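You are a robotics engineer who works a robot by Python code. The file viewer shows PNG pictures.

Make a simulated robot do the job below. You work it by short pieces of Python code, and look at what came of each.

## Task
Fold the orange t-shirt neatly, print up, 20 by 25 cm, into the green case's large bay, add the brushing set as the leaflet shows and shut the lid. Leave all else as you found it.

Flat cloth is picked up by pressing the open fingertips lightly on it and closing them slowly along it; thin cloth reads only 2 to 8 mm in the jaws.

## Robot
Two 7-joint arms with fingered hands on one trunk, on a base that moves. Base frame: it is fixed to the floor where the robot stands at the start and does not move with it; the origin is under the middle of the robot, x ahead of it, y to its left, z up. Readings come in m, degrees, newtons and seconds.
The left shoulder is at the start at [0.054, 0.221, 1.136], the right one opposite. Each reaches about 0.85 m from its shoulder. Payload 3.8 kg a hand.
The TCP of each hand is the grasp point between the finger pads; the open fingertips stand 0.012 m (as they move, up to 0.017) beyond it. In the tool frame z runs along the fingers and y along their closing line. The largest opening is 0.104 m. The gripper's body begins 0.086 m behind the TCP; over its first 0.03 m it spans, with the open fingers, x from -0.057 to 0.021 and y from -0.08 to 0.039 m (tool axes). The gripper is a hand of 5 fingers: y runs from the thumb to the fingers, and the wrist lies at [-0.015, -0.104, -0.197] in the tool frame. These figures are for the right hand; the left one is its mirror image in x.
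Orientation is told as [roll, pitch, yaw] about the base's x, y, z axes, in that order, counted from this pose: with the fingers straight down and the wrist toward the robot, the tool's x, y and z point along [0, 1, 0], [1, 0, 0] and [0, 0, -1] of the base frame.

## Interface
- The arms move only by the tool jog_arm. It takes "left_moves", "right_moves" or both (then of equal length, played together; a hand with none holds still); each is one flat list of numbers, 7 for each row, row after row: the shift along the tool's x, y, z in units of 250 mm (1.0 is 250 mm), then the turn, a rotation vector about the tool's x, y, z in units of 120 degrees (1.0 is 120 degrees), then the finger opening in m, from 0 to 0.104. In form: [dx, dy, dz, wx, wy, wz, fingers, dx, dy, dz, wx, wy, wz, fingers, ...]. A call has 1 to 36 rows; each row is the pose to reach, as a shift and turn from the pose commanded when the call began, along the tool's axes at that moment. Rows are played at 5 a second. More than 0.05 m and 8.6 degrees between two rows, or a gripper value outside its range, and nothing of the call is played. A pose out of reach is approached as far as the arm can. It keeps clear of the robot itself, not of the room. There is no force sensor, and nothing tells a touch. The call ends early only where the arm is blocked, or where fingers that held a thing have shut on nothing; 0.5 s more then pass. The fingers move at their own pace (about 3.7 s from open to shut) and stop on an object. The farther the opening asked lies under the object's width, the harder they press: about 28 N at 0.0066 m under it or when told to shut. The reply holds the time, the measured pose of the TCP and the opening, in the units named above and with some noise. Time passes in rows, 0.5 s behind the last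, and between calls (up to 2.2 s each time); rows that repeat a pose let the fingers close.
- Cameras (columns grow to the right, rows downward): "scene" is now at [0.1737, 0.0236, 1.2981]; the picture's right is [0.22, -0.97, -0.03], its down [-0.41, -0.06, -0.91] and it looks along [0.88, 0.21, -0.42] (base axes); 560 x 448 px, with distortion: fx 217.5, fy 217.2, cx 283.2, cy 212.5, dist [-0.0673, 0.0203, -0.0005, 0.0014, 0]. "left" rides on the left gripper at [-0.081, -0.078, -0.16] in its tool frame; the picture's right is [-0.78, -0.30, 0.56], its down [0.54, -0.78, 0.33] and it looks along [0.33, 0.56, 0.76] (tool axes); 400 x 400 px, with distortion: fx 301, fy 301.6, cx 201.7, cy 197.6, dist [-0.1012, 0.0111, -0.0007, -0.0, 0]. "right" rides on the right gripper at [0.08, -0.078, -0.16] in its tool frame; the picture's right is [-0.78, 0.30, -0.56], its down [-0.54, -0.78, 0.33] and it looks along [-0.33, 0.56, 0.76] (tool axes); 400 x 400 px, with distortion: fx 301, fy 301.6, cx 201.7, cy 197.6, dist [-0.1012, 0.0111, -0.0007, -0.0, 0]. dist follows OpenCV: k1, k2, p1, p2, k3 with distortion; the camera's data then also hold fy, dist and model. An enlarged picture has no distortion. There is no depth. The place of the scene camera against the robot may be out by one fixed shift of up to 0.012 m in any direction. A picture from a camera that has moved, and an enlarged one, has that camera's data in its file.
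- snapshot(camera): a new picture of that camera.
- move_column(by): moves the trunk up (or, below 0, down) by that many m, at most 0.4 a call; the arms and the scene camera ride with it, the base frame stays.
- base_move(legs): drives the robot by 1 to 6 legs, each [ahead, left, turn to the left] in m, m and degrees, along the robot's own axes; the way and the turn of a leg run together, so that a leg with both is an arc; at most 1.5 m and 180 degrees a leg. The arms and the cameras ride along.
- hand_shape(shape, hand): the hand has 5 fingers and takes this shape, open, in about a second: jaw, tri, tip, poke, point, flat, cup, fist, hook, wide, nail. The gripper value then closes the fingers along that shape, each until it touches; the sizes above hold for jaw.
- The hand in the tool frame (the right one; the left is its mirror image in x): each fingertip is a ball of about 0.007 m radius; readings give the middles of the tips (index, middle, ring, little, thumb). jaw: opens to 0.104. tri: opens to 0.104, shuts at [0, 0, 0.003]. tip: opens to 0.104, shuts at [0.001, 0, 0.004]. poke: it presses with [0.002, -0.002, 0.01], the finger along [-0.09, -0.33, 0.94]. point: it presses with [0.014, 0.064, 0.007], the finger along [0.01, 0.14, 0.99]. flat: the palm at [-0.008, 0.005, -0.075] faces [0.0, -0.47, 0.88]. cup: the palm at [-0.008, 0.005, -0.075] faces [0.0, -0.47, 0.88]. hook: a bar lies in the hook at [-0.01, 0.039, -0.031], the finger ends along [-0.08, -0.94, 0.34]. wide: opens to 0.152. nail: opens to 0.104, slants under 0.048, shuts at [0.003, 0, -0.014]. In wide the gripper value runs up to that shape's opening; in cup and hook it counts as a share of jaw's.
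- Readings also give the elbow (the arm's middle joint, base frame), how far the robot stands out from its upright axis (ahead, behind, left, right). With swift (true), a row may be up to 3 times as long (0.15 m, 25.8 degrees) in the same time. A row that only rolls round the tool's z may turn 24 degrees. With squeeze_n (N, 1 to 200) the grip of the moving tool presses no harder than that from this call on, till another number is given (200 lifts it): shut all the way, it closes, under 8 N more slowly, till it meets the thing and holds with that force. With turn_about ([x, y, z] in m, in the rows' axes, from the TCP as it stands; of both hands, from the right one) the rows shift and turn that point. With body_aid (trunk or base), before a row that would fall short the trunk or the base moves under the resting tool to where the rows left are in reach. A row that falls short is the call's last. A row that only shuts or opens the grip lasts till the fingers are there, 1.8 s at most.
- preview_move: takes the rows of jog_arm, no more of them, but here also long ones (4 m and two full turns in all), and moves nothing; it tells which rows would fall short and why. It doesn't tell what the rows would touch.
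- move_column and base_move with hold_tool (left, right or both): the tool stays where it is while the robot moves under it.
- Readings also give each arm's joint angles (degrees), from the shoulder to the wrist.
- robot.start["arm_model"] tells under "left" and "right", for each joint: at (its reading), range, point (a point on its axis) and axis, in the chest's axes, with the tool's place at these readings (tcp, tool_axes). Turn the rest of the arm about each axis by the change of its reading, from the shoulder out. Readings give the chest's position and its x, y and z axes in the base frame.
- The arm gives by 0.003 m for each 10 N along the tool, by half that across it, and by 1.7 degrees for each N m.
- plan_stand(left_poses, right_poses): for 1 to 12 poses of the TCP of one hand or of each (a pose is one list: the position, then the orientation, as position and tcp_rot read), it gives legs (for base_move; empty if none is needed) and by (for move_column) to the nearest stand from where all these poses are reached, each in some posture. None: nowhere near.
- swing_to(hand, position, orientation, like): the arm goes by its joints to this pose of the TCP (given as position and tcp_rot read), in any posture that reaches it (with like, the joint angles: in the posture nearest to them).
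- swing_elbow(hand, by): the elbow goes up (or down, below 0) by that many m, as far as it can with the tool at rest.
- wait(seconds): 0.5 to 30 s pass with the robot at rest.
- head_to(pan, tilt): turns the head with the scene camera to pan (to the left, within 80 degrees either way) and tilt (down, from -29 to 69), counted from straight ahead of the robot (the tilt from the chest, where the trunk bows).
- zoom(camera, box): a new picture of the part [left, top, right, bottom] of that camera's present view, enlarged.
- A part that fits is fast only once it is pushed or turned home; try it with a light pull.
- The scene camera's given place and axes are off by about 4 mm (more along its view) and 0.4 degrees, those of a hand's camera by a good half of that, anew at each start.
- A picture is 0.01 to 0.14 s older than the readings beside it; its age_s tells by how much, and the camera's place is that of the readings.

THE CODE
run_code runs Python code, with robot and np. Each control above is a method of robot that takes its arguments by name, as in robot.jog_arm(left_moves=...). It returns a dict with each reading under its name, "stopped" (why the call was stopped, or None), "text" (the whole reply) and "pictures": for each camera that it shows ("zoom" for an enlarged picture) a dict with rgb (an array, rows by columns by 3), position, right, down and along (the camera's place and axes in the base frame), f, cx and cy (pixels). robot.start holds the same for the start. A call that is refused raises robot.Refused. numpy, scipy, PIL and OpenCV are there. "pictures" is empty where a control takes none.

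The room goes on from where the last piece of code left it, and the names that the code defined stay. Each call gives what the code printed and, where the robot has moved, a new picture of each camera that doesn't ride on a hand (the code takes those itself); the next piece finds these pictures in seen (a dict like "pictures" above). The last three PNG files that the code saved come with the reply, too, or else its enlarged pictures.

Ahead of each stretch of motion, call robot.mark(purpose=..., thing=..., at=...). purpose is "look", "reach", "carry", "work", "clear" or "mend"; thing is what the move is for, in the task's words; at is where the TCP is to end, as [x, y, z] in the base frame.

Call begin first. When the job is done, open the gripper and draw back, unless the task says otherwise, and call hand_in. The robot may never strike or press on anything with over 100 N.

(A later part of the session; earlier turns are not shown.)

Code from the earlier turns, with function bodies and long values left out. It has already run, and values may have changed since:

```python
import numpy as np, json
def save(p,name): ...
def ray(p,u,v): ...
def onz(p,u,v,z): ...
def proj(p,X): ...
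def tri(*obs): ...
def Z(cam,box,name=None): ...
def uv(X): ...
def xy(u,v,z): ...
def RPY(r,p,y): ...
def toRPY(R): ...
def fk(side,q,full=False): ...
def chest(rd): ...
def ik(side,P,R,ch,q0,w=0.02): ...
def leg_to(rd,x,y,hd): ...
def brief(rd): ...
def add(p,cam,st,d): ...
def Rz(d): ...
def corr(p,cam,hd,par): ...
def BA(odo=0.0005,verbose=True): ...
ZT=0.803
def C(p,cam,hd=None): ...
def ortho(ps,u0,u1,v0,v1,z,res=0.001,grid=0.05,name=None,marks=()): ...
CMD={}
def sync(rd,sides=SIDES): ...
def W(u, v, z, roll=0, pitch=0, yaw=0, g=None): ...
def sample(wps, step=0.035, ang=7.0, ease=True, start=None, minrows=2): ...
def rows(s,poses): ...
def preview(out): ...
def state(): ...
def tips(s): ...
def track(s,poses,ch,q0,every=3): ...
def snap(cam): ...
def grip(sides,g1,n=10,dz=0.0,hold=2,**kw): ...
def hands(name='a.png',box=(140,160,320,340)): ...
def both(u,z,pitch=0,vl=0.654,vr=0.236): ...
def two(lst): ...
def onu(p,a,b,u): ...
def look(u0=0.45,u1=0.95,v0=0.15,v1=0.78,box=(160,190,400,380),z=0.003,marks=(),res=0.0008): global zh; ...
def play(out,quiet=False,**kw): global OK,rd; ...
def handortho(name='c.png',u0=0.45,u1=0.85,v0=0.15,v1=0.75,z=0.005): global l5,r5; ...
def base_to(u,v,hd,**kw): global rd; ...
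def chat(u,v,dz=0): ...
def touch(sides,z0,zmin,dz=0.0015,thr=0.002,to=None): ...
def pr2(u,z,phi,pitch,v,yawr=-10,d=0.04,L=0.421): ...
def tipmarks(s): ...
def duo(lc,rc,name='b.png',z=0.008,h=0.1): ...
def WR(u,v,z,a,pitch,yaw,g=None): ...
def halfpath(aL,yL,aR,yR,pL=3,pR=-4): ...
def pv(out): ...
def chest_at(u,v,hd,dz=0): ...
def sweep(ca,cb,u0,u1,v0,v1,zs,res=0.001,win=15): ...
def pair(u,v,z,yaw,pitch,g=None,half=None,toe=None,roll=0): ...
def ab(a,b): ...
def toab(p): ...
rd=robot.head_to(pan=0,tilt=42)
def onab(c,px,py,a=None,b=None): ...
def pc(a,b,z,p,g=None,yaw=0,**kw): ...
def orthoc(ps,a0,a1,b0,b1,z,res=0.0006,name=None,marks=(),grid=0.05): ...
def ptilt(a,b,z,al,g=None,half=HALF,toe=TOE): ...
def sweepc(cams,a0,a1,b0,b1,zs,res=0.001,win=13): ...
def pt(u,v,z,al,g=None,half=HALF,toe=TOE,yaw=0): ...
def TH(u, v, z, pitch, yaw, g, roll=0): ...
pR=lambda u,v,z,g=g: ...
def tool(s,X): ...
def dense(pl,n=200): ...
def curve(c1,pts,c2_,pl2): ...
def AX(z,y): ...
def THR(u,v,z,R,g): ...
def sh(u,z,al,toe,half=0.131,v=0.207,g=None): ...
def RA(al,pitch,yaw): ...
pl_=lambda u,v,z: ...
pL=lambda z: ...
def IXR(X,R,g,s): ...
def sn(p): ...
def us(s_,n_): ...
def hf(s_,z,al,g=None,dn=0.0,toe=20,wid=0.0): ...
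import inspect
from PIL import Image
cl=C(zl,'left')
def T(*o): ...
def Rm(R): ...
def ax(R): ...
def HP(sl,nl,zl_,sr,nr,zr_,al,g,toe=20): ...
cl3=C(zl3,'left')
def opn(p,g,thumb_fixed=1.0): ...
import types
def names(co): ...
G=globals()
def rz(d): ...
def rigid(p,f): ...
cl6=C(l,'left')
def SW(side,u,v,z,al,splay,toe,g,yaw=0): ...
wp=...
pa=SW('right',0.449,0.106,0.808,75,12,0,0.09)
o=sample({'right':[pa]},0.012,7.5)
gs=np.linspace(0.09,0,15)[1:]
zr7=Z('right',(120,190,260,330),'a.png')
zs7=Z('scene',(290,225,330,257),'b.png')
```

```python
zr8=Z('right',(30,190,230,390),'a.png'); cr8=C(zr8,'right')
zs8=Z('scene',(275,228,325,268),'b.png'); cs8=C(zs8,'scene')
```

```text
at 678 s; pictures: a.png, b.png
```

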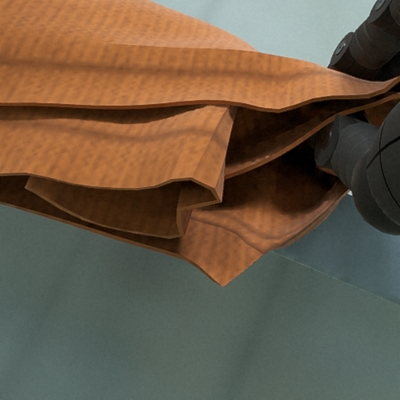

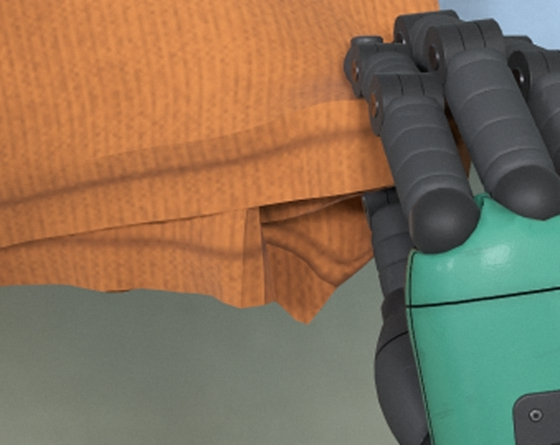

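```python
for nm,o_ in dict(neck=((cr8,222,287),(cs8,308,325)),colend=((cr8,265,252),(cs8,335,288)),flap=((cr8,222,200),(cs8,265,303))).items():
    X,e=tri(*o_); p=uv(X); print(nm,np.round(p,4),np.round(e,4))
# shoulder line
for px,py in ((265,252),(300,236),(330,213),(348,192)):
    print([np.round(uv(onz(cr8,px,py,z_)),3).tolist() for z_ in (0.775,0.785,0.795)])
for px,py in ((335,288),(355,272),(374,255)):
    print([np.round(uv(onz(cs8,px,py,z_)),3).tolist() for z_ in (0.775,0.785,0.795)])
print(np.round(uv(np.array(zr8['position'])),3))
```

```text
neck [0.4143 0.1245 0.763 ] [0.0005 0.0005]
colend [0.4192 0.1171 0.7738] [0.0009 0.0009]
flap [0.4091 0.136  0.782 ] [0.0022 0.0022]
[[0.406, 0.119, 0.775], [0.301, 0.142, 0.785], [0.195, 0.166, 0.795]]
[[0.536, 0.078, 0.775], [0.337, 0.131, 0.785], [0.137, 0.184, 0.795]]
[[-3.167, 1.183, 0.775], [-0.693, 0.438, 0.785], [1.781, -0.307, 0.795]]
[[-0.022, 0.241, 0.775], [0.182, 0.176, 0.785], [0.385, 0.111, 0.795]]
[[0.419, 0.118, 0.775], [0.412, 0.119, 0.785], [0.406, 0.12, 0.795]]
[[0.424, 0.112, 0.775], [0.417, 0.114, 0.785], [0.411, 0.115, 0.795]]
[[0.429, 0.107, 0.775], [0.423, 0.108, 0.785], [0.416, 0.109, 0.795]]
[0.261 0.152 0.789]
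at 678 s; pictures: none, as the robot has not moved
```

```python
print([ (j['range']) for j in robot.start['arm_model']['right']['joints']] if 'joints' in robot.start['arm_model']['right'] else robot.start['arm_model']['right'].keys())
p0=CMD['right']
rel=[SW('right',0.451,0.106,0.818+g_*0.35,75,12,0,g_) for g_ in (0.014,0.022,0.03)]
wp=[SW('right',0.425,0.100,0.830,78,12,0,0.05),SW('right',0.392,0.096,0.822,84,12,0,0.085),SW('right',0.385,0.100,0.795,90,12,0,0.104),SW('right',0.415,0.110,0.790,90,12,0,0.104),SW('right',0.450,0.116,0.790,90,12,0,0.104)]
o=sample({'right':wp},0.016,7.5,start={'right':rel[-1]})
o['right']=rel+o['right']
t=pv(o); print(t[:600],len(o['right']))
```

```text
dict_keys(['at', 'range', 'point', 'axis', 'slides', 'tcp', 'tool_axes'])
every row is in reach 15
at 678 s; pictures: scene
```

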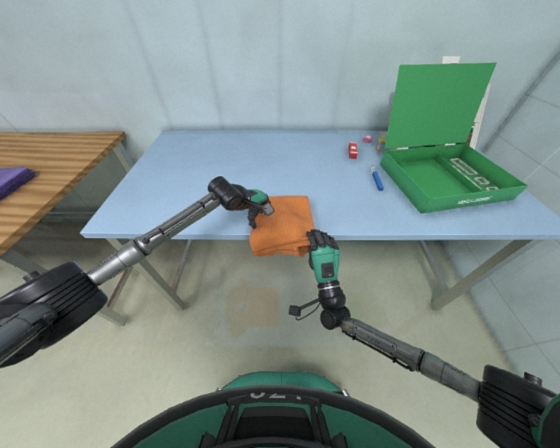

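```python
print(robot.start['arm_model']['right']['range'])
robot.mark(purpose='mend',thing='right shoulder corner of the orange t-shirt (thumb under the collar too)',at=list(map(float,wp[-1][0])))
play(o); print(tips('right'))
zr_=Z('right',(40,100,340,400),'a.png')
Z('scene',(235,185,350,277),'b.png');
```

```text
[[-66.0, 170.0], [-23.0, 147.0], [-147.0, 147.0], [2.0, 144.0], [-164.0, 164.0], [-115.0, 115.0], [-172.0, 172.0]]
t 681.2 stopped None chest [-0.0622  0.1885  1.215 ]
left uvz [0.5233 0.2596 0.8232] err mm [ 0.  -0.9  1.2] rot [  1.3  -1.8 -24.7] open 0.0503 q [46, 27, -55, 85, 33, -56, 22]
right uvz [0.4492 0.1164 0.7906] err mm [-0.8  0.4  0.6] rot [-111.1  -89.9  123. ] open 0.0982 q [24, 10, -67, 40, -125, -87, 161]
[[0.4523 0.1233 0.8466]
 [0.4552 0.1064 0.8494]
 [0.4564 0.0892 0.8495]
 [0.4395 0.0703 0.8478]
 [0.451  0.1159 0.7309]]
at 681 s; pictures: scene, a.png, b.png
```

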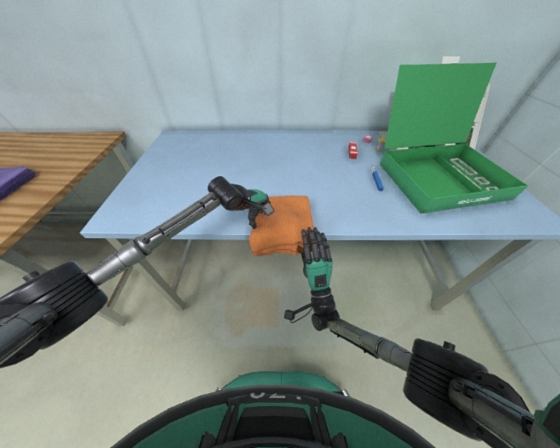

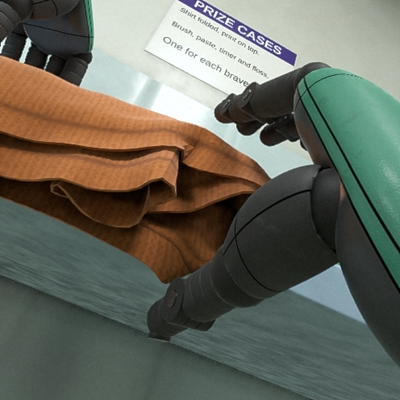

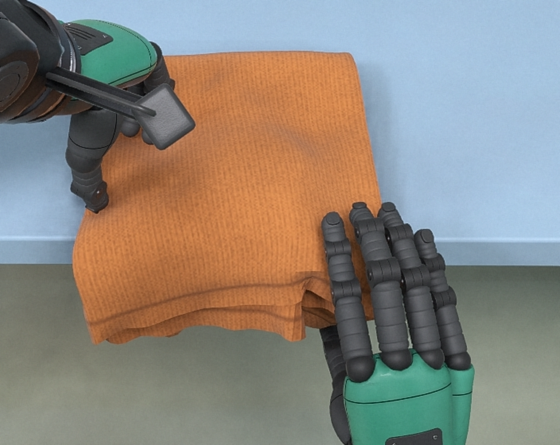

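```python
c9=C(zr_,'right')
Pm=np.array(rd['right_position']); Rm_=RPY(*rd['right_tcp_rot'])
def ontool(c,px,py,x0=0.0,P=Pm,R=Rm_):
    A=onz(c,px,py,0.5); B=onz(c,px,py,1.0)
    a=R.T@(A-P); b=R.T@(B-P); t_=(x0-a[0])/(b[0]-a[0]); q=a+t_*(b-a)
    return np.round(q,3), np.round(uv(P+R@q),3)
for px,py in ((150,315),(172,282),(205,262),(225,243),(240,205),(270,178),(315,165),(165,338),(215,322),(255,305),(335,260)):
    print((px,py),*ontool(c9,px,py))
zr8=Z('right',(110,210,250,350),'a.png'); cr8=C(zr8,'right')
zs8=Z('scene',(275,228,325,268),'b.png'); cs8=C(zs8,'scene')
```

```text
(150, 315) [ 0.    -0.059  0.017] [0.466 0.12  0.732]
(172, 282) [ 0.    -0.044  0.007] [0.456 0.118 0.747]
(205, 262) [-0.    -0.035 -0.018] [0.432 0.113 0.755]
(225, 243) [ 0.    -0.028 -0.029] [0.421 0.11  0.763]
(240, 205) [ 0.    -0.011 -0.032] [0.418 0.11  0.78 ]
(270, 178) [ 0.    -0.001 -0.049] [0.401 0.106 0.789]
(315, 165) [ 0.    -0.002 -0.074] [0.377 0.101 0.788]
(165, 338) [ 0.    -0.067 -0.005] [0.445 0.115 0.724]
(215, 322) [ 0.    -0.059 -0.038] [0.412 0.109 0.732]
(255, 305) [ 0.    -0.052 -0.058] [0.393 0.104 0.739]
(335, 260) [ 0.    -0.039 -0.089] [0.363 0.098 0.752]
at 681 s; pictures: a.png, b.png
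```

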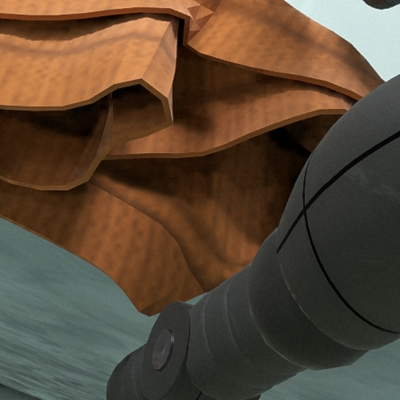

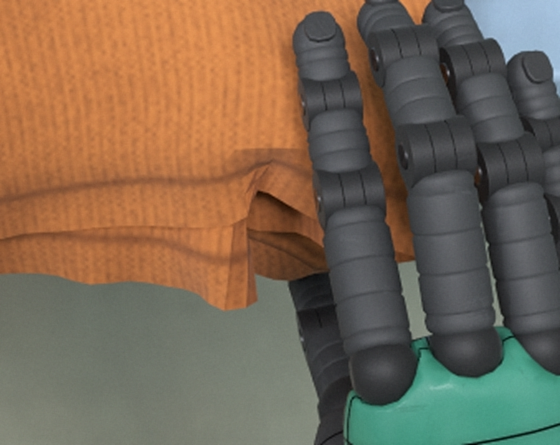

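```python
def ray(c,px,py):
    A=uv(onz(c,px,py,0.72)); B=uv(onz(c,px,py,0.9)); return np.array(A),np.array(B)-np.array(A)
for nm,(px,py) in dict(neck=(147,313),colend=(205,293),sh=(250,262)).items():
    A,D=ray(cr8,px,py)
    out=[]
    for u_ in (0.42,0.43,0.44,0.45,0.46):
        q=A+D*(u_-A[0])/D[0]; out.append((np.round(q,3).tolist(),round(float(np.hypot(q[0]-0.468,q[2]-0.803)),3)))
    print(nm,out)
```

```text
Traceback (most recent call last):
  File "code3", line 14, in onz
    o,d=ray(p,u,v); return o+d*(z-o[2])/d[2]
        ~~~^^^^^^^
  File "code225", line 2, in ray
    A=uv(onz(c,px,py,0.72)); B=uv(onz(c,px,py,0.9)); return np.array(A),np.array(B)-np.array(A)
         ~~~^^^^^^^^^^^^^^
  File "code3", line 14, in onz
    o,d=ray(p,u,v); return o+d*(z-o[2])/d[2]
        ~~~^^^^^^^
  File "code225", line 2, in ray
    A=uv(onz(c,px,py,0.72)); B=uv(onz(c,px,py,0.9)); return np.array(A),np.array(B)-np.array(A)
         ~~~^^^^^^^^^^^^^^
RecursionError: maximum recursion depth exceeded
at 681 s; pictures: none, as the robot has not moved
```

```python
import cv2
print({k_:(v_ if k_!='rgb' else 0) for k_,v_ in cl6.items()})
def ray(p,u,v):
    fy=p.get('fy',p['f'])
    if p.get('dist') is not None:
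        K=np.array([[p['f'],0,p['cx']],[0,fy,p['cy']],[0,0,1.]])
        q=cv2.undistortPointsIter(np.array([[[u,v]]],float),K,np.array(p['dist'],float),None,None,(cv2.TERM_CRITERIA_COUNT,50,1e-9))[0,0]
    else: q=((u-p['cx'])/p['f'],(v-p['cy'])/fy)
    d=np.array(p['along'])+q[0]*np.array(p['right'])+q[1]*np.array(p['down'])
    return np.array(p['position'],float),d/np.linalg.norm(d)
print(np.round(uv(tri((cl,72,190),(cl3,139,162))[0]),4),'was 0.5717 0.2655 0.8517')
print(np.round(uv(onz(cl6,200,397.5,ZT)),4),'was 0.4762 0.3328')
fn={n_:f_ for n_,f_ in G.items() if isinstance(f_,types.FunctionType) and f_.__globals__ is G}
print({n_:f_.__code__.co_filename for n_,f_ in fn.items()})
mine=['T','ax','Rm','HP','opn','names','rz','rigid','SW','ontool']
print({m:[n_ for n_,f_ in fn.items() if m in names(f_.__code__)] for m in mine})
```

```text
{'position': array([0.3195, 0.3428, 0.9762]), 'right': array([-0.3428, -0.7379, -0.5815]), 'down': array([-0.716 ,  0.6059, -0.3469]), 'along': array([ 0.6083,  0.2973, -0.7359]), 'f': 301.0, 'cx': 201.7, 'cy': 197.6, 'fy': 301.6, 'dist': array([-0.1012,  0.0111, -0.0007, -0.    ,  0.    ]), 'model': 'radial', 'age_s': 0.021, 'rgb': 0}
[0.5717 0.2655 0.8517] was 0.5717 0.2655 0.8517
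[0.4762 0.3328 0.803 ] was 0.4762 0.3328
{'save': 'code1', 'ray': 'code226', 'onz': 'code3', 'proj': 'code3', 'tri': 'code3', 'Z': 'code3', 'TH': 'code145', 'uv': 'code9', 'xy': 'code9', 'RPY': 'code10', 'toRPY': 'code10', 'fk': 'code10', 'chest': 'code10', 'ik': 'code10', 'C': 'code16', 'T': 'code195', 'leg_to': 'code11', 'brief': 'code11', 'add': 'code15', 'Rz': 'code15', 'corr': 'code15', 'BA': 'code15', 'ortho': 'code16', 'sync': 'code17', 'W': 'code17', 'sample': 'code17', 'rows': 'code17', 'preview': 'code17', 'play': 'code29', 'state': 'code17', 'tips': 'code17', 'track': 'code17', 'snap': 'code19', 'touch': 'code59', 'grip': 'code21', 'hands': 'code21', 'both': 'code23', 'two': 'code23', 'onu': 'code24', 'look': 'code27', 'handortho': 'code33', 'pair': 'code119', 'base_to': 'code37', 'chat': 'code54', 'sh': 'code164', 'pr2': 'code72', 'rz': 'code215', 'hf': 'code187', 'tipmarks': 'code96', 'duo': 'code96', 'WR': 'code103', 'halfpath': 'code104', 'pv': 'code104', 'chest_at': 'code110', 'sweep': 'code113', 'ab': 'code123', 'toab': 'code123', 'onab': 'code124', 'pc': 'code125', 'orthoc': 'code126', 'ptilt': 'code127', 'sweepc': 'code130', 'pt': 'code136', 'pL': 'code177', 'pR': 'code145', 'tool': 'code146', 'dense': 'code150', 'curve': 'code150', 'AX': 'code152', 'THR': 'code154', 'RA': 'code168', 'pl_': 'code171', 'IXR': 'code178', 'sn': 'code187', 'us': 'code187', 'Rm': 'code197', 'ax': 'code197', 'HP': 'code198', 'opn': 'code212', 'names': 'code214', 'rigid': 'code215', 'SW': 'code216', 'ontool': 'code224'}
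{'T': ['proj', 'toRPY', 'fk', 'chest', 'ik', 'corr', 'BA', 'sample', 'rows', 'tool', 'ontool'], 'ax': [], 'Rm': ['ax'], 'HP': [], 'opn': [], 'names': ['names'], 'rz': ['rigid', 'SW'], 'rigid': [], 'SW': [], 'ontool': []}
at 681 s; pictures: none, as the robot has not moved
```

```python
def rayuv(c,px,py):
    A=np.array(uv(onz(c,px,py,0.72))); B=np.array(uv(onz(c,px,py,0.9))); return A,B-A
for nm,(px,py) in dict(neck=(147,313),colend=(205,293),shl=(250,262)).items():
    A_,D_=rayuv(cr8,px,py)
    out=[]
    for u_ in (0.42,0.43,0.44,0.45,0.46):
        q=A_+D_*(u_-A_[0])/D_[0]; out.append((np.round(q,3).tolist(),round(float(np.hypot(q[0]-0.468,q[2]-0.803)),3)))
    print(nm,out)
```

```text
neck [([0.42, 0.129, 0.739], 0.08), ([0.43, 0.127, 0.741], 0.073), ([0.44, 0.125, 0.743], 0.067), ([0.45, 0.122, 0.744], 0.061), ([0.46, 0.12, 0.746], 0.057)]
colend [([0.42, 0.121, 0.746], 0.075), ([0.43, 0.118, 0.748], 0.067), ([0.44, 0.115, 0.75], 0.06), ([0.45, 0.112, 0.752], 0.054), ([0.46, 0.109, 0.755], 0.049)]
shl [([0.42, 0.114, 0.754], 0.069), ([0.43, 0.111, 0.757], 0.06), ([0.44, 0.108, 0.759], 0.052), ([0.45, 0.104, 0.762], 0.045), ([0.46, 0.101, 0.765], 0.039)]
at 681 s; pictures: none, as the robot has not moved
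```

```python
Rr=CMD['right'][1]
path=[(0.440,0.116,0.743,0.088),(0.432,0.115,0.758,0.076),(0.427,0.114,0.775,0.064),(0.426,0.113,0.795,0.054)]
wp=[THR(u_,v_,z_,Rr,g_) for u_,v_,z_,g_ in path]
o=sample({'right':wp},0.005,7.5)
t=pv(o); print(t[:300],len(o['right']))
if 'every row' in t:
    play(o); print(tips('right'))
    zr_=Z('right',(60,120,320,380),'a.png')
    Z('scene',(235,185,350,277),'b.png');
```

```text
every row is in reach 13
t 684.5 stopped None chest [-0.0623  0.1886  1.215 ]
left uvz [0.5234 0.2599 0.8233] err mm [ 0.1 -0.6  1.3] rot [  1.3  -1.8 -24.6] open 0.0498 q [46, 27, -55, 85, 33, -56, 22]
right uvz [0.4224 0.1131 0.8307] err mm [-0.8  0.7  0.7] rot [-78.2 -89.9  90.1] open 0.0536 q [19, 22, -66, 65, -123, -81, 151]
[[0.425  0.1203 0.8647]
 [0.4287 0.1032 0.866 ]
 [0.4293 0.086  0.8655]
 [0.4192 0.0699 0.8681]
 [0.4258 0.1136 0.7963]]
at 685 s; pictures: scene, a.png, b.png
```

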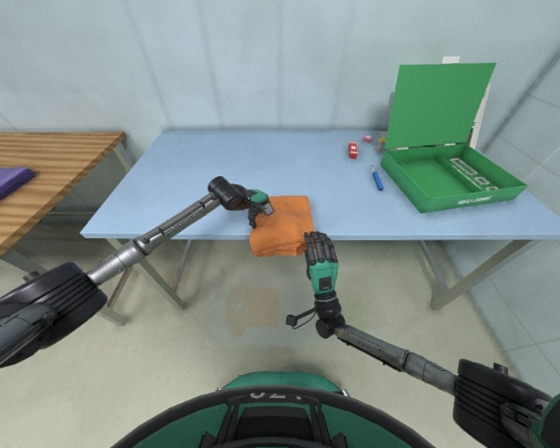

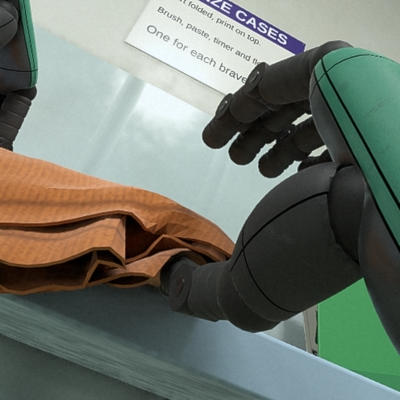

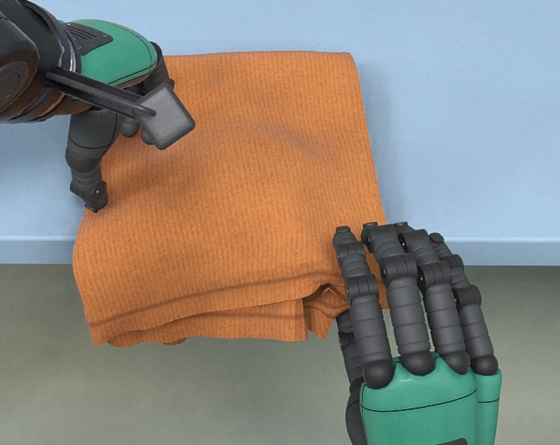

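```python
zr8=Z('right',(110,240,230,360),'a.png'); cr8=C(zr8,'right')
zs8=Z('scene',(280,230,320,262),'b.png'); cs8=C(zs8,'scene')
```

```text
at 685 s; pictures: a.png, b.png
```

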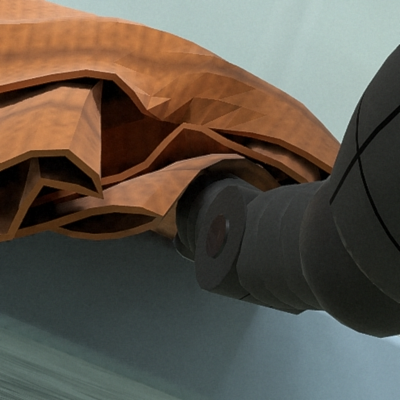

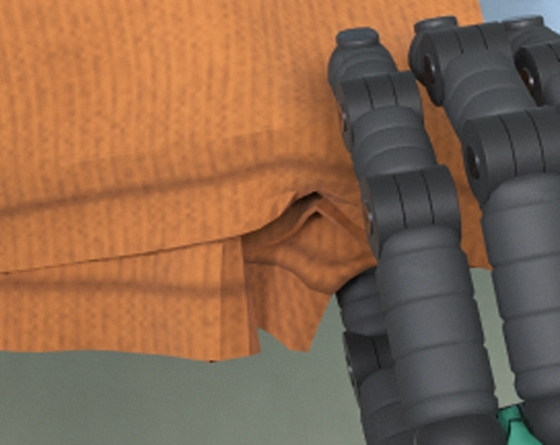

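```python
wp=[THR(0.432,0.111,0.802,Rr,0.05),THR(0.450,0.107,0.803,Rr,0.046)]
o=sample({'right':wp},0.005,7.5)
play(o); print(tips('right'))
zr8=Z('right',(110,210,260,360),'a.png'); cr8=C(zr8,'right')
zs8=Z('scene',(275,222,330,266),'b.png'); cs8=C(zs8,'scene')
```

```text
t 687.6 stopped None chest [-0.0623  0.1886  1.215 ]
left uvz [0.5233 0.2598 0.8233] err mm [-0.  -0.8  1.3] rot [  1.3  -1.8 -24.7] open 0.0498 q [46, 27, -55, 85, 33, -56, 22]
right uvz [0.4461 0.1074 0.8352] err mm [-1.2  1.   1.2] rot [-111.8  -89.9  123.7] open 0.0467 q [21, 22, -65, 62, -123, -80, 153]
[[0.4489 0.1143 0.8648]
 [0.4529 0.0973 0.8666]
 [0.4531 0.0813 0.8665]
 [0.4423 0.0644 0.8675]
 [0.449  0.1082 0.8032]]
at 688 s; pictures: scene, a.png, b.png
```

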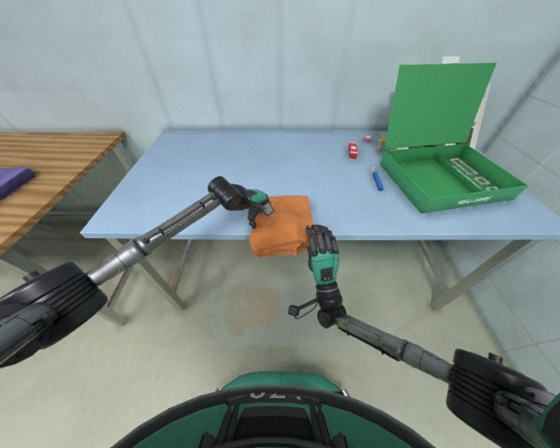

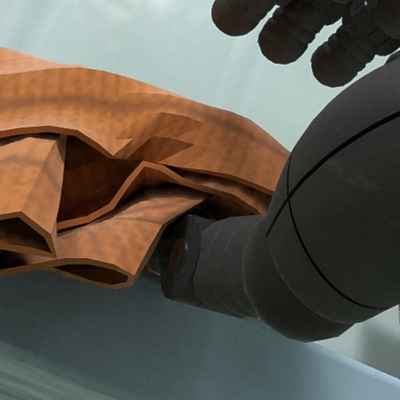

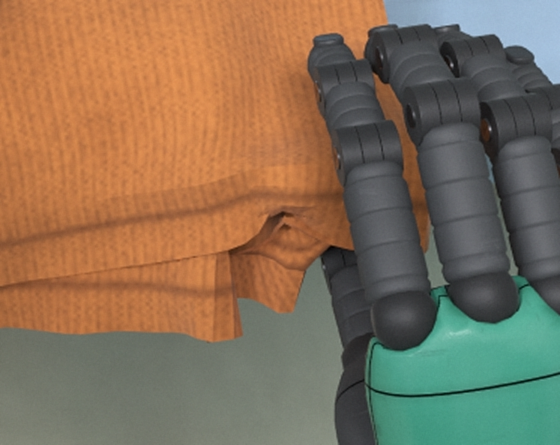

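```python
o={'right':[]}
for g_ in np.linspace(0.046,0,9)[1:]:
    f=1-g_/0.046
    o['right'].append(THR(0.450,0.107,0.803+0.008*f,Rr,float(g_)))
o['right']+=[o['right'][-1]]*2
robot.mark(purpose='work',thing='right shoulder corner of the orange t-shirt (grip)',at=list(map(float,o['right'][-1][0])))
play(o); print(tips('right'))
zr8=Z('right',(40,170,260,390),'a.png'); cr8=C(zr8,'right')
zs8=Z('scene',(240,205,330,277),'b.png'); cs8=C(zs8,'scene')
r=snap('right'); save(r,'c.png') if False else Image.fromarray(r['rgb']).resize((800,800),Image.LANCZOS).save('c.png')
```

```text
t 690.6 stopped None chest [-0.0623  0.1886  1.215 ]
left uvz [0.5232 0.2597 0.8234] err mm [-0.1 -0.9  1.4] rot [  1.3  -1.8 -24.7] open 0.0488 q [46, 27, -55, 85, 33, -56, 22]
right uvz [0.4459 0.1069 0.8196] err mm [-1.4  0.5  0.6] rot [-113.6  -89.9  125.6] open 0.007 q [22, 19, -66, 56, -123, -82, 156]
[[0.4505 0.1089 0.8303]
 [0.4511 0.0971 0.8299]
 [0.4522 0.0801 0.8252]
 [0.4436 0.0625 0.827 ]
 [0.4473 0.1063 0.8138]]
at 692 s; pictures: scene, a.png, b.png, c.png
```

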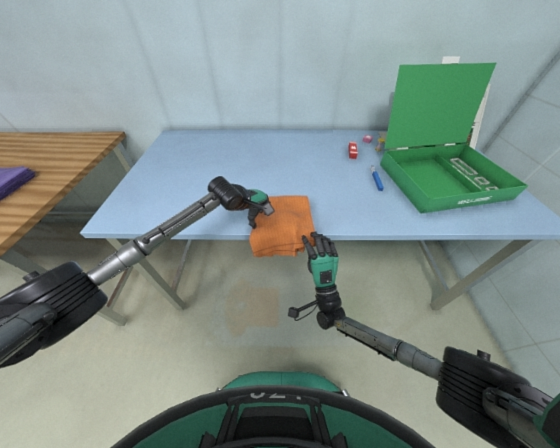

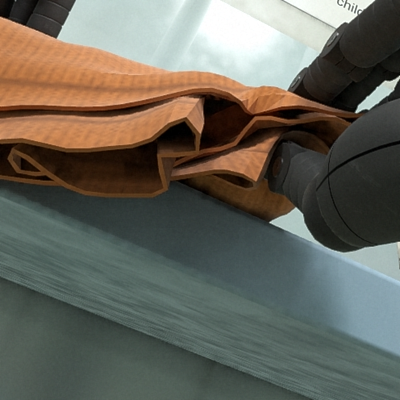

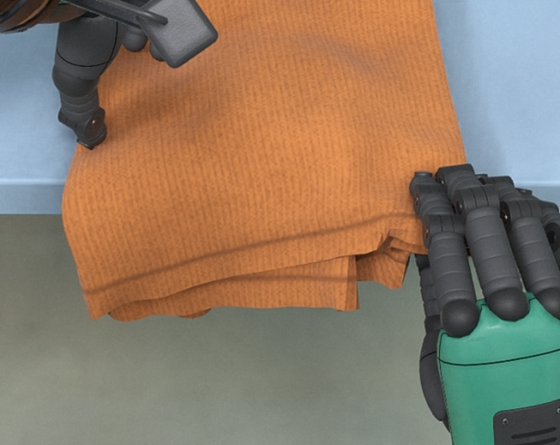

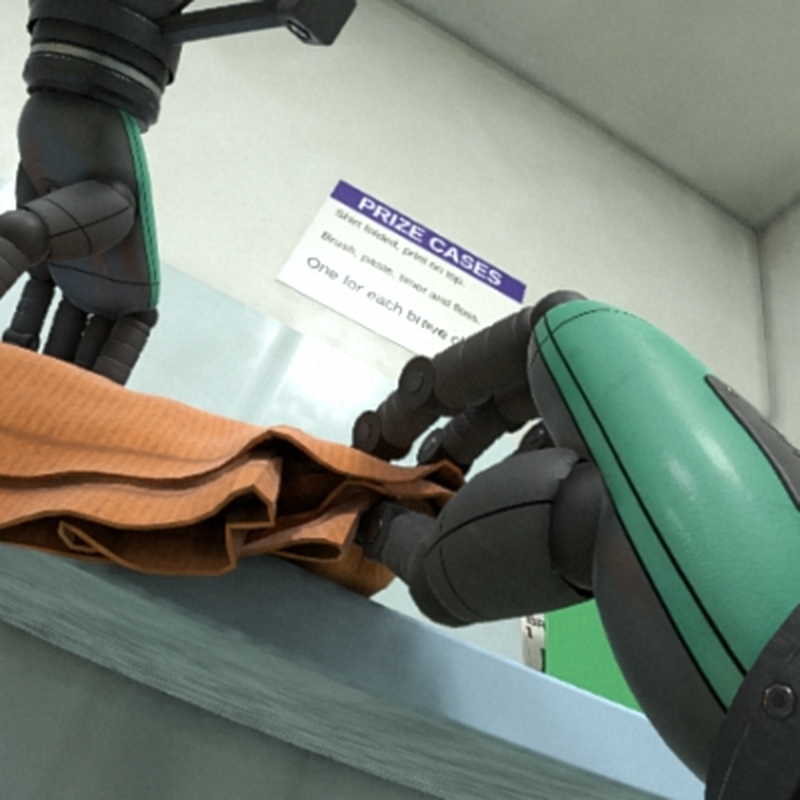

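```python
wp=[SW('left',0.520,0.268,0.862,5,0,23,0.055),SW('left',0.475,0.335,0.895,35,20,12,0.07),SW('left',0.42,0.355,0.855,68,38,2,0.075),SW('left',0.412,0.33,0.800,88,46,0,0.075)]
fin=SW('left',0.447,0.264,0.797,88,46,0,0.075)
o=sample({'left':wp+[fin]},0.03,7.5)
t=pv(o); print(t[:400],len(o['left']))
if 'every row' in t:
    o=sample({'left':wp},0.03,7.5)
    robot.mark(purpose='reach',thing='left shoulder corner of the orange t-shirt',at=list(map(float,fin[0])))
    play(o); print(tips('left'))
    l=snap('left'); Image.fromarray(l['rgb']).resize((800,800),Image.LANCZOS).save('a.png'); cl9=C(l,'left')
    zs9=Z('scene',(215,190,330,282),'b.png'); cs9=C(zs9,'scene')
```

```text
every row is in reach 18
t 696.5 stopped None chest [-0.062   0.1886  1.2149]
left uvz [0.4117 0.3289 0.8002] err mm [-0.3 -1.1  0.2] rot [-44.7 -88.   -1.2] open 0.0737 q [14, 16, -22, 43, -8, 86, 32]
right uvz [0.4461 0.1069 0.8194] err mm [-1.2  0.4  0.4] rot [-95.  -89.9 106.9] open 0.0015 q [22, 19, -66, 56, -123, -82, 156]
[[0.4119 0.3214 0.8439]
 [0.4241 0.3333 0.8433]
 [0.4335 0.3479 0.8443]
 [0.4344 0.3669 0.8427]
 [0.4123 0.327  0.7556]]
at 697 s; pictures: scene, a.png, b.png
```

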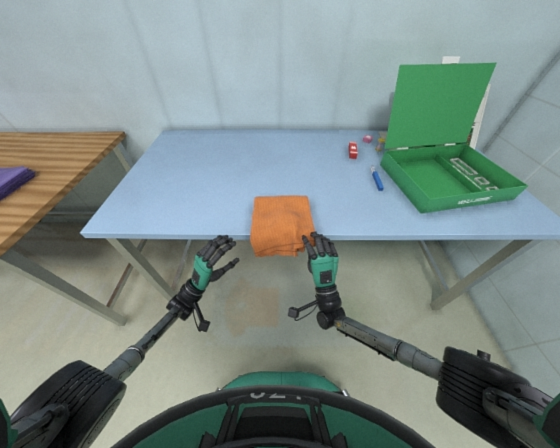

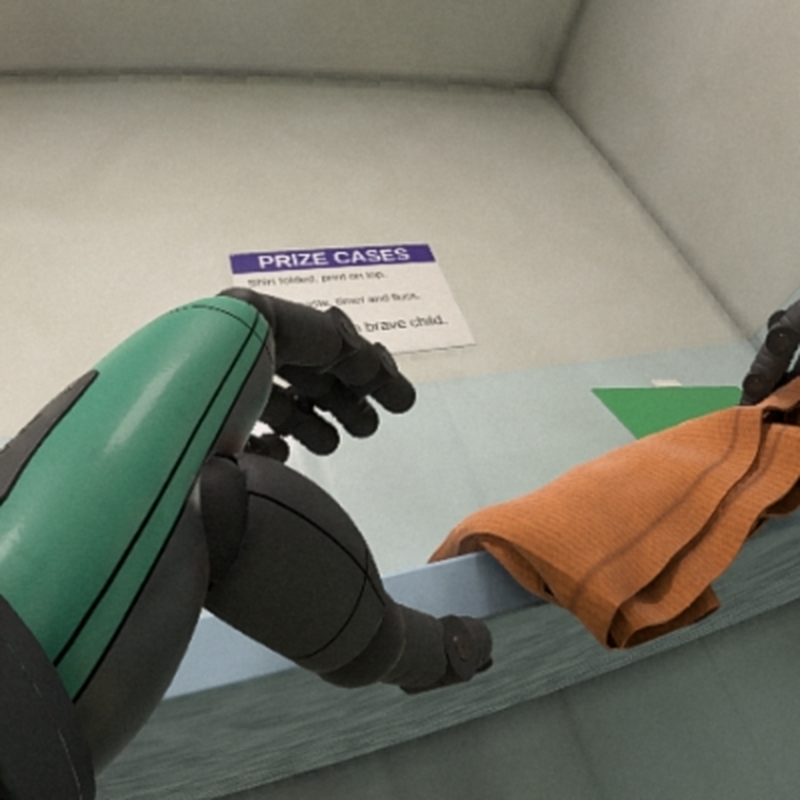

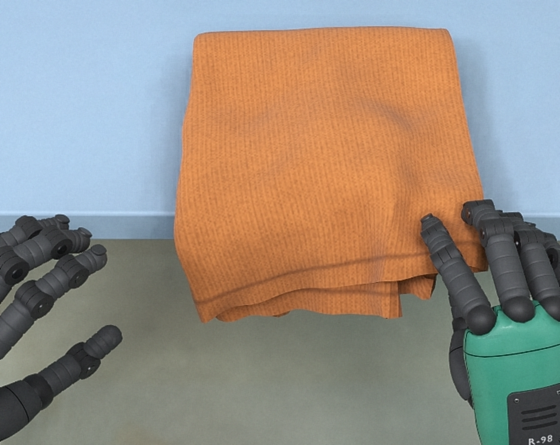

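```python
print(tips('right'))
zr8=Z('right',(90,170,280,360),'a.png'); cr8=C(zr8,'right')
zl9=Z('left',(210,200,400,390),'b.png'); cl9=C(zl9,'left')
zs9=Z('scene',(240,220,300,268),'c.png'); cs9=C(zs9,'scene')
```

```text
[[0.4455 0.1212 0.8252]
 [0.4539 0.0967 0.8293]
 [0.4523 0.0795 0.8224]
 [0.4428 0.064  0.8238]
 [0.4478 0.1091 0.8133]]
at 697 s; pictures: a.png, b.png, c.png
```

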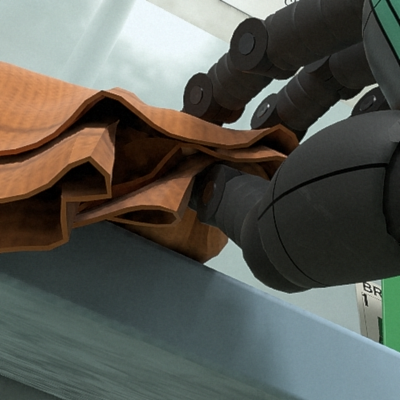

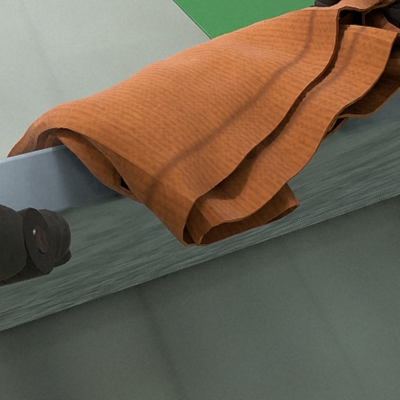

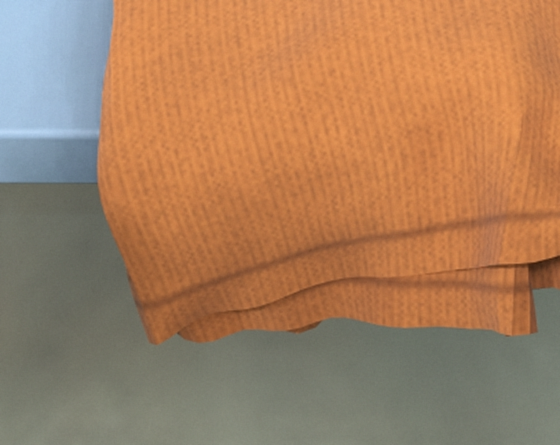

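```python
for nm,o_ in dict(hem=((cl9,184,243),(cs9,155,345)),stitch=((cl9,145,205),(cs9,135,303)),flap=((cl9,298,205),(cs9,318,325))).items():
    X,e=tri(*o_); p=uv(X); print(nm,np.round(p,4),np.round(e,4))
for nm,(px,py) in dict(shc=(130,195),shc2=(100,180),edge=(62,142),tb=(62,148),tb2=(85,203)).items():
    A_,D_=rayuv(cl9,px,py)
    print(nm,[np.round(A_+D_*(v_-A_[1])/D_[1],3).tolist() for v_ in (0.29,0.28,0.27,0.26)])
for px,py in ((5,158),(60,146)): print('table top edge',np.round(uv(onz(cl9,px,py,ZT)),4))
```

```text
hem [0.4277 0.2721 0.7434] [0.0036 0.0036]
stitch [0.4336 0.2775 0.7592] [0.0028 0.0028]
flap [0.4354 0.2159 0.7447] [0.0033 0.0033]
shc [[0.423, 0.29, 0.763], [0.442, 0.28, 0.766], [0.46, 0.27, 0.77], [0.479, 0.26, 0.773]]
shc2 [[0.44, 0.29, 0.774], [0.46, 0.28, 0.778], [0.48, 0.27, 0.783], [0.501, 0.26, 0.787]]
edge [[0.459, 0.29, 0.797], [0.482, 0.28, 0.804], [0.504, 0.27, 0.81], [0.527, 0.26, 0.817]]
tb [[0.462, 0.29, 0.795], [0.484, 0.28, 0.802], [0.507, 0.27, 0.808], [0.53, 0.26, 0.815]]
tb2 [[0.46, 0.29, 0.771], [0.482, 0.28, 0.775], [0.505, 0.27, 0.78], [0.527, 0.26, 0.784]]
table top edge [0.4842 0.3077 0.803 ]
table top edge [0.4854 0.2801 0.803 ]
at 697 s; pictures: none, as the robot has not moved
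```

```python
def THS(side,u,v,z,al,splay,g,toe=0):
    return THR(u,v,z,SW(side,0,0,0,al,splay,toe,g)[1],g)
wp=[THS('left',0.446,0.308,0.751,90,52,0.075),THS('left',0.457,0.285,0.750,90,52,0.075),THS('left',0.459,0.266,0.750,90,52,0.075)]
o=sample({'left':wp},0.010,7.5)
t=pv(o); print(t[:400],len(o['left']))
if 'every row' in t:
    play(o); print(tips('left'))
    zl9=Z('left',(140,170,360,390),'a.png'); cl9=C(zl9,'left')
    zs9=Z('scene',(215,205,315,285),'b.png'); cs9=C(zs9,'scene')
    Z('right',(0,200,160,360),'c.png');
```

```text
left hand would fall short: row 5, 6, 7, 8, 9, 10, 11 (row 5: the arm is stretched; short by 0.01 m and 2.0 degrees; the last pose is in reach with the trunk moved by -0.1 m; with body_aid the robot looks for a place from which the rows are in reach) 11
at 697 s; pictures: scene
```

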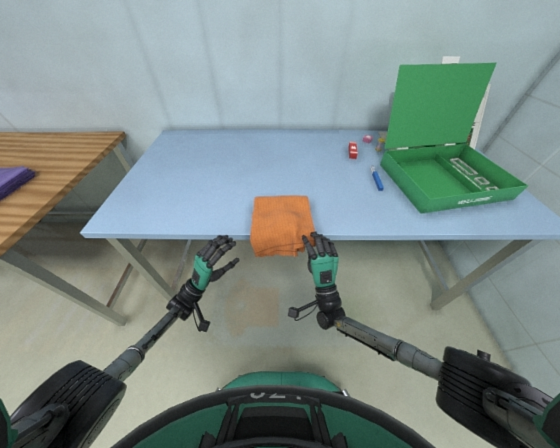

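```python
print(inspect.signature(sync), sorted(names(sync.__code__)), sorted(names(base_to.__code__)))
old={s_:[CMD[s_][0].copy(),CMD[s_][1].copy(),CMD[s_][2]] for s_ in CMD}
rd=robot.move_column(by=-0.09,hold_tool='both')
print(rd['text'][:300])
state()
```

```text
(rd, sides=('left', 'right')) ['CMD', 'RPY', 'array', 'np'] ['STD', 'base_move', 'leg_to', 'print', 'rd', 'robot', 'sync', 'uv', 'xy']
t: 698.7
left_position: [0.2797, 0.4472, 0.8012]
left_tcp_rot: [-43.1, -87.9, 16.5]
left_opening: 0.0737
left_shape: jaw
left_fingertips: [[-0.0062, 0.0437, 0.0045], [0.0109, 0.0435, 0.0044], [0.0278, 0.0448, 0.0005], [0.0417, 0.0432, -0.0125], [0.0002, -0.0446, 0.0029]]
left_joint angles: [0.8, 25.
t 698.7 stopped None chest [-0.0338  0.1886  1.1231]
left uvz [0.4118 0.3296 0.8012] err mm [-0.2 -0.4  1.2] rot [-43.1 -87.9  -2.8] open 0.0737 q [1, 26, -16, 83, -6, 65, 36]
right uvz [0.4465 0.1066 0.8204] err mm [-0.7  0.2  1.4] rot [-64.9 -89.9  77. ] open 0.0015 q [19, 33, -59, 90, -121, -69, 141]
at 699 s; pictures: scene
```

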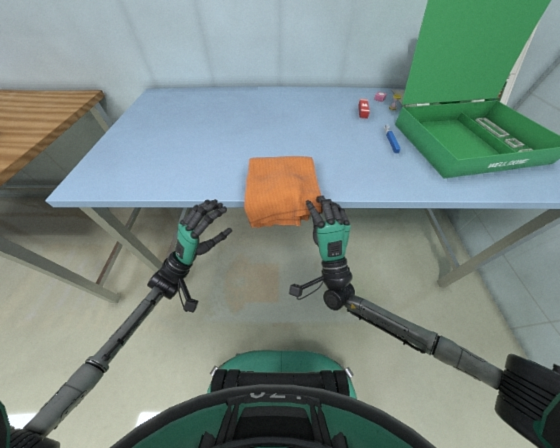

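```python
sync(rd); print([CMD[s_][2] for s_ in CMD])
CMD['right'][2]=0.0; CMD['left'][2]=0.075
wp=[THS('left',0.446,0.308,0.751,94,52,0.075),THS('left',0.457,0.285,0.750,96,52,0.075),THS('left',0.459,0.266,0.750,96,52,0.075)]
o=sample({'left':wp},0.010,7.5)
t=pv(o); print(t[:400],len(o['left']))
if 'every row' in t:
    play(o); print(tips('left'))
    zl9=Z('left',(140,170,360,390),'a.png'); cl9=C(zl9,'left')
    zs9=Z('scene',(215,170,325,258),'b.png'); cs9=C(zs9,'scene')
    Z('right',(0,200,160,360),'c.png');
```

```text
[0.075, 0.0]
every row is in reach 10
t 701.2 stopped None chest [-0.0336  0.1885  1.1231]
left uvz [0.4534 0.2678 0.7941] err mm [ 0.9 -0.4 -1. ] rot [ 126.7  -83.9 -178.8] open 0.0737 q [18, 17, -23, 63, -11, 77, 34]
right uvz [0.4466 0.1068 0.8195] err mm [ 0.1  0.2 -0.9] rot [-47.4 -89.9  59.4] open 0.0015 q [19, 33, -59, 90, -121, -70, 141]
[[0.4466 0.2603 0.8373]
 [0.46   0.2709 0.8386]
 [0.4707 0.2844 0.841 ]
 [0.4739 0.3032 0.8398]
 [0.4601 0.2657 0.75  ]]
at 702 s; pictures: scene, a.png, b.png, c.png
```

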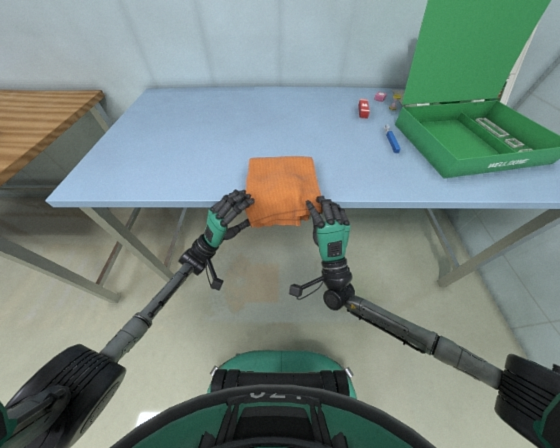

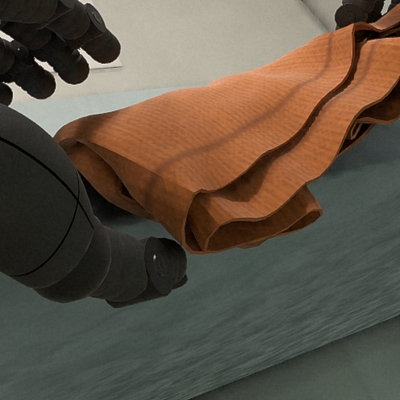

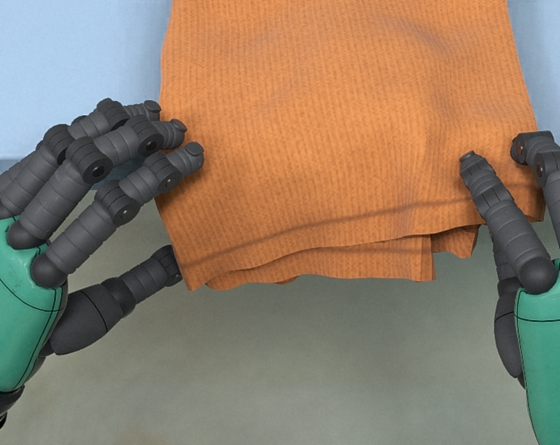

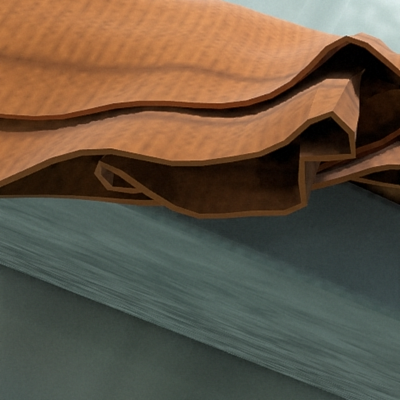

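```python
wp=[THS('left',0.459,0.260,0.753,96,52,0.074),THS('left',0.455,0.259,0.765,96,52,0.068),THS('left',0.451,0.259,0.776,96,51,0.062),THS('left',0.446,0.259,0.788,96,49,0.055),THS('left',0.443,0.260,0.802,96,46,0.048)]
o=sample({'left':wp},0.006,7.5)
t=pv(o); print(t[:400],len(o['left']))
if 'every row' in t:
    play(o); print(tips('left'))
    zl9=Z('left',(140,170,360,390),'a.png'); cl9=C(zl9,'left')
    zs9=Z('scene',(215,170,325,258),'b.png'); cs9=C(zs9,'scene')
```

```text
every row is in reach 10
t 704.3 stopped None chest [-0.0336  0.1885  1.1231]
left uvz [0.4379 0.2618 0.8328] err mm [ 0.2 -0.2 -0.8] rot [ 133.3  -84.  -179.4] open 0.0477 q [9, 18, -20, 81, -10, 65, 30]
right uvz [0.4465 0.1067 0.8195] err mm [-0.1  0.1 -0.9] rot [-48.1 -89.9  60.2] open 0.0015 q [19, 33, -59, 90, -121, -70, 141]
[[0.4331 0.2555 0.8636]
 [0.4462 0.2663 0.8646]
 [0.4546 0.2814 0.8665]
 [0.4562 0.2995 0.8672]
 [0.4434 0.2594 0.803 ]]
at 705 s; pictures: scene, a.png, b.png
```

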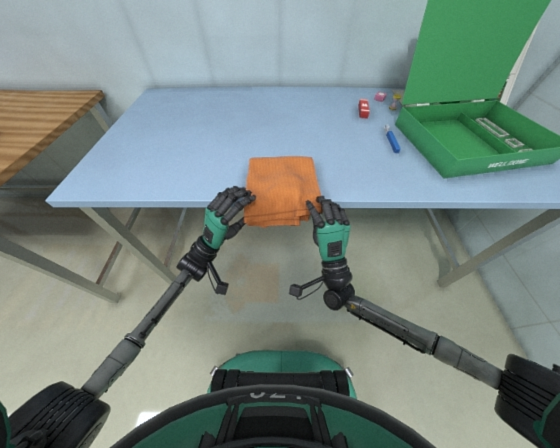

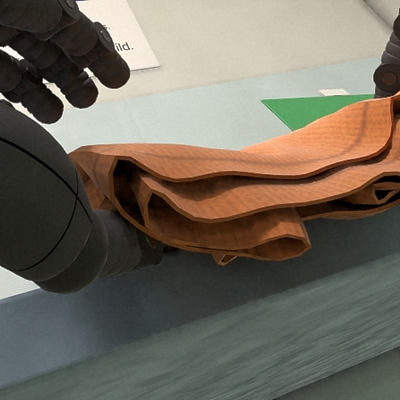

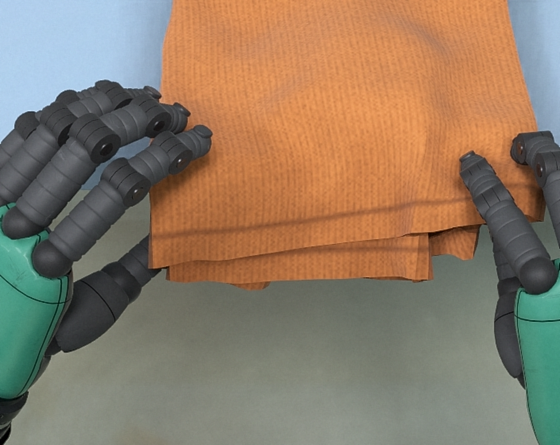

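```python
o={'left':[]}
for g_ in np.linspace(0.048,0,9)[1:]:
    f=1-g_/0.048
    o['left'].append(THS('left',0.443+0.002*f,0.260,0.802+0.010*f,96-4*f,46-8*min(1,f*1.5),float(g_)))
o['left']+=[o['left'][-1]]*2
robot.mark(purpose='work',thing='left shoulder corner of the orange t-shirt (grip)',at=list(map(float,o['left'][-1][0])))
play(o,squeeze_n=14); print(tips('left'),tips('right'))
zl9=Z('left',(140,150,360,370),'a.png'); cl9=C(zl9,'left')
zs9=Z('scene',(225,150,345,246),'b.png'); cs9=C(zs9,'scene')
```

```text
t 707.1 stopped None chest [-0.0336  0.1885  1.1231]
left uvz [0.4427 0.2617 0.8195] err mm [ 0.2 -0.  -0.4] rot [142.7 -87.9 179.2] open 0.0 q [4, 14, -18, 84, -9, 59, 24]
right uvz [0.4465 0.1068 0.8195] err mm [-0.   0.2 -0.9] rot [-46.9 -89.9  59. ] open 0.0015 q [19, 33, -59, 90, -121, -70, 141]
[[0.4433 0.2542 0.8242]
 [0.4542 0.2672 0.8238]
 [0.4609 0.2829 0.8209]
 [0.4584 0.3032 0.8215]
 [0.4466 0.2582 0.8072]] [[0.4459 0.1211 0.8253]
 [0.4543 0.0967 0.8294]
 [0.4528 0.0794 0.8225]
 [0.4433 0.0639 0.8239]
 [0.4482 0.1091 0.8134]]
at 707 s; pictures: scene, a.png, b.png
```

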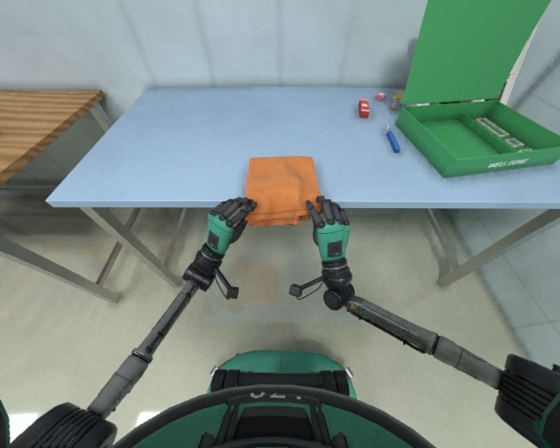

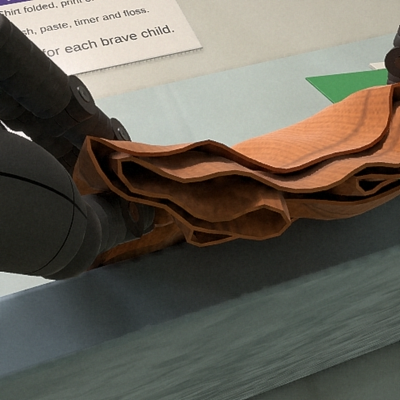

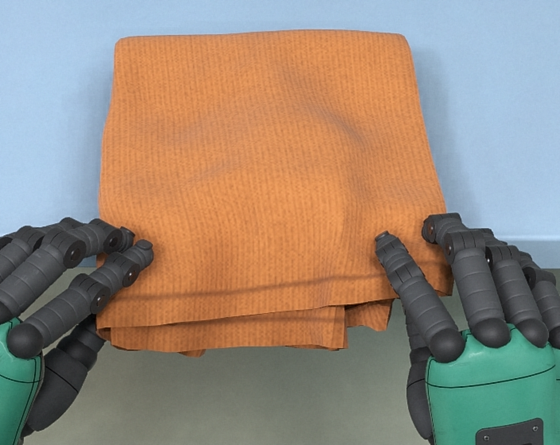

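```python
vL,vR=0.2615,0.1068
def arc(ph,rr=0.178):
    u_=0.625-rr*np.cos(np.radians(ph)); z_=0.82+rr*np.sin(np.radians(ph))
    al=max(90-ph*1.12,8); f=min(1,ph/60)
    return (SW('left',u_-0.004*(1-f),vL,z_,al+2*(1-f),38-14*f,0,0.0),SW('right',u_,vR,z_,al,12+5*f,0,0.0))
o=sample(two([arc(p_) for p_ in (10,25,40,55,70)]),0.016,5.5)
t=pv(o); print(t[:400],len(o['left']))
if 'every row' in t:
    robot.mark(purpose='carry',thing='folded orange t-shirt (turn it print up, to the large bay)',at=list(map(float,xy(*ab(0.2,0.2),0.86))))
    play(o)
    l=snap('left'); r=snap('right')
    Image.fromarray(np.hstack([l['rgb'],r['rgb']])).resize((1600,800),Image.LANCZOS).save('a.png')
    zs9=Z('scene',(205,70,365,198),'b.png')
```

```text
every row is in reach 17
t 711.4 stopped None chest [-0.0331  0.189   1.1223]
left uvz [0.5638 0.2608 0.9871] err mm [-0.3 -0.7 -0.2] rot [-24.1 -11.9   0.1] open 0.0 q [52, 19, -23, 106, 30, -81, 40]
right uvz [0.5639 0.1074 0.9864] err mm [-0.2  0.6 -0.9] rot [ 17.  -11.5  -0.1] open 0.0006 q [64, 32, -39, 105, 37, -78, 50]
at 713 s; pictures: scene, a.png, b.png
```

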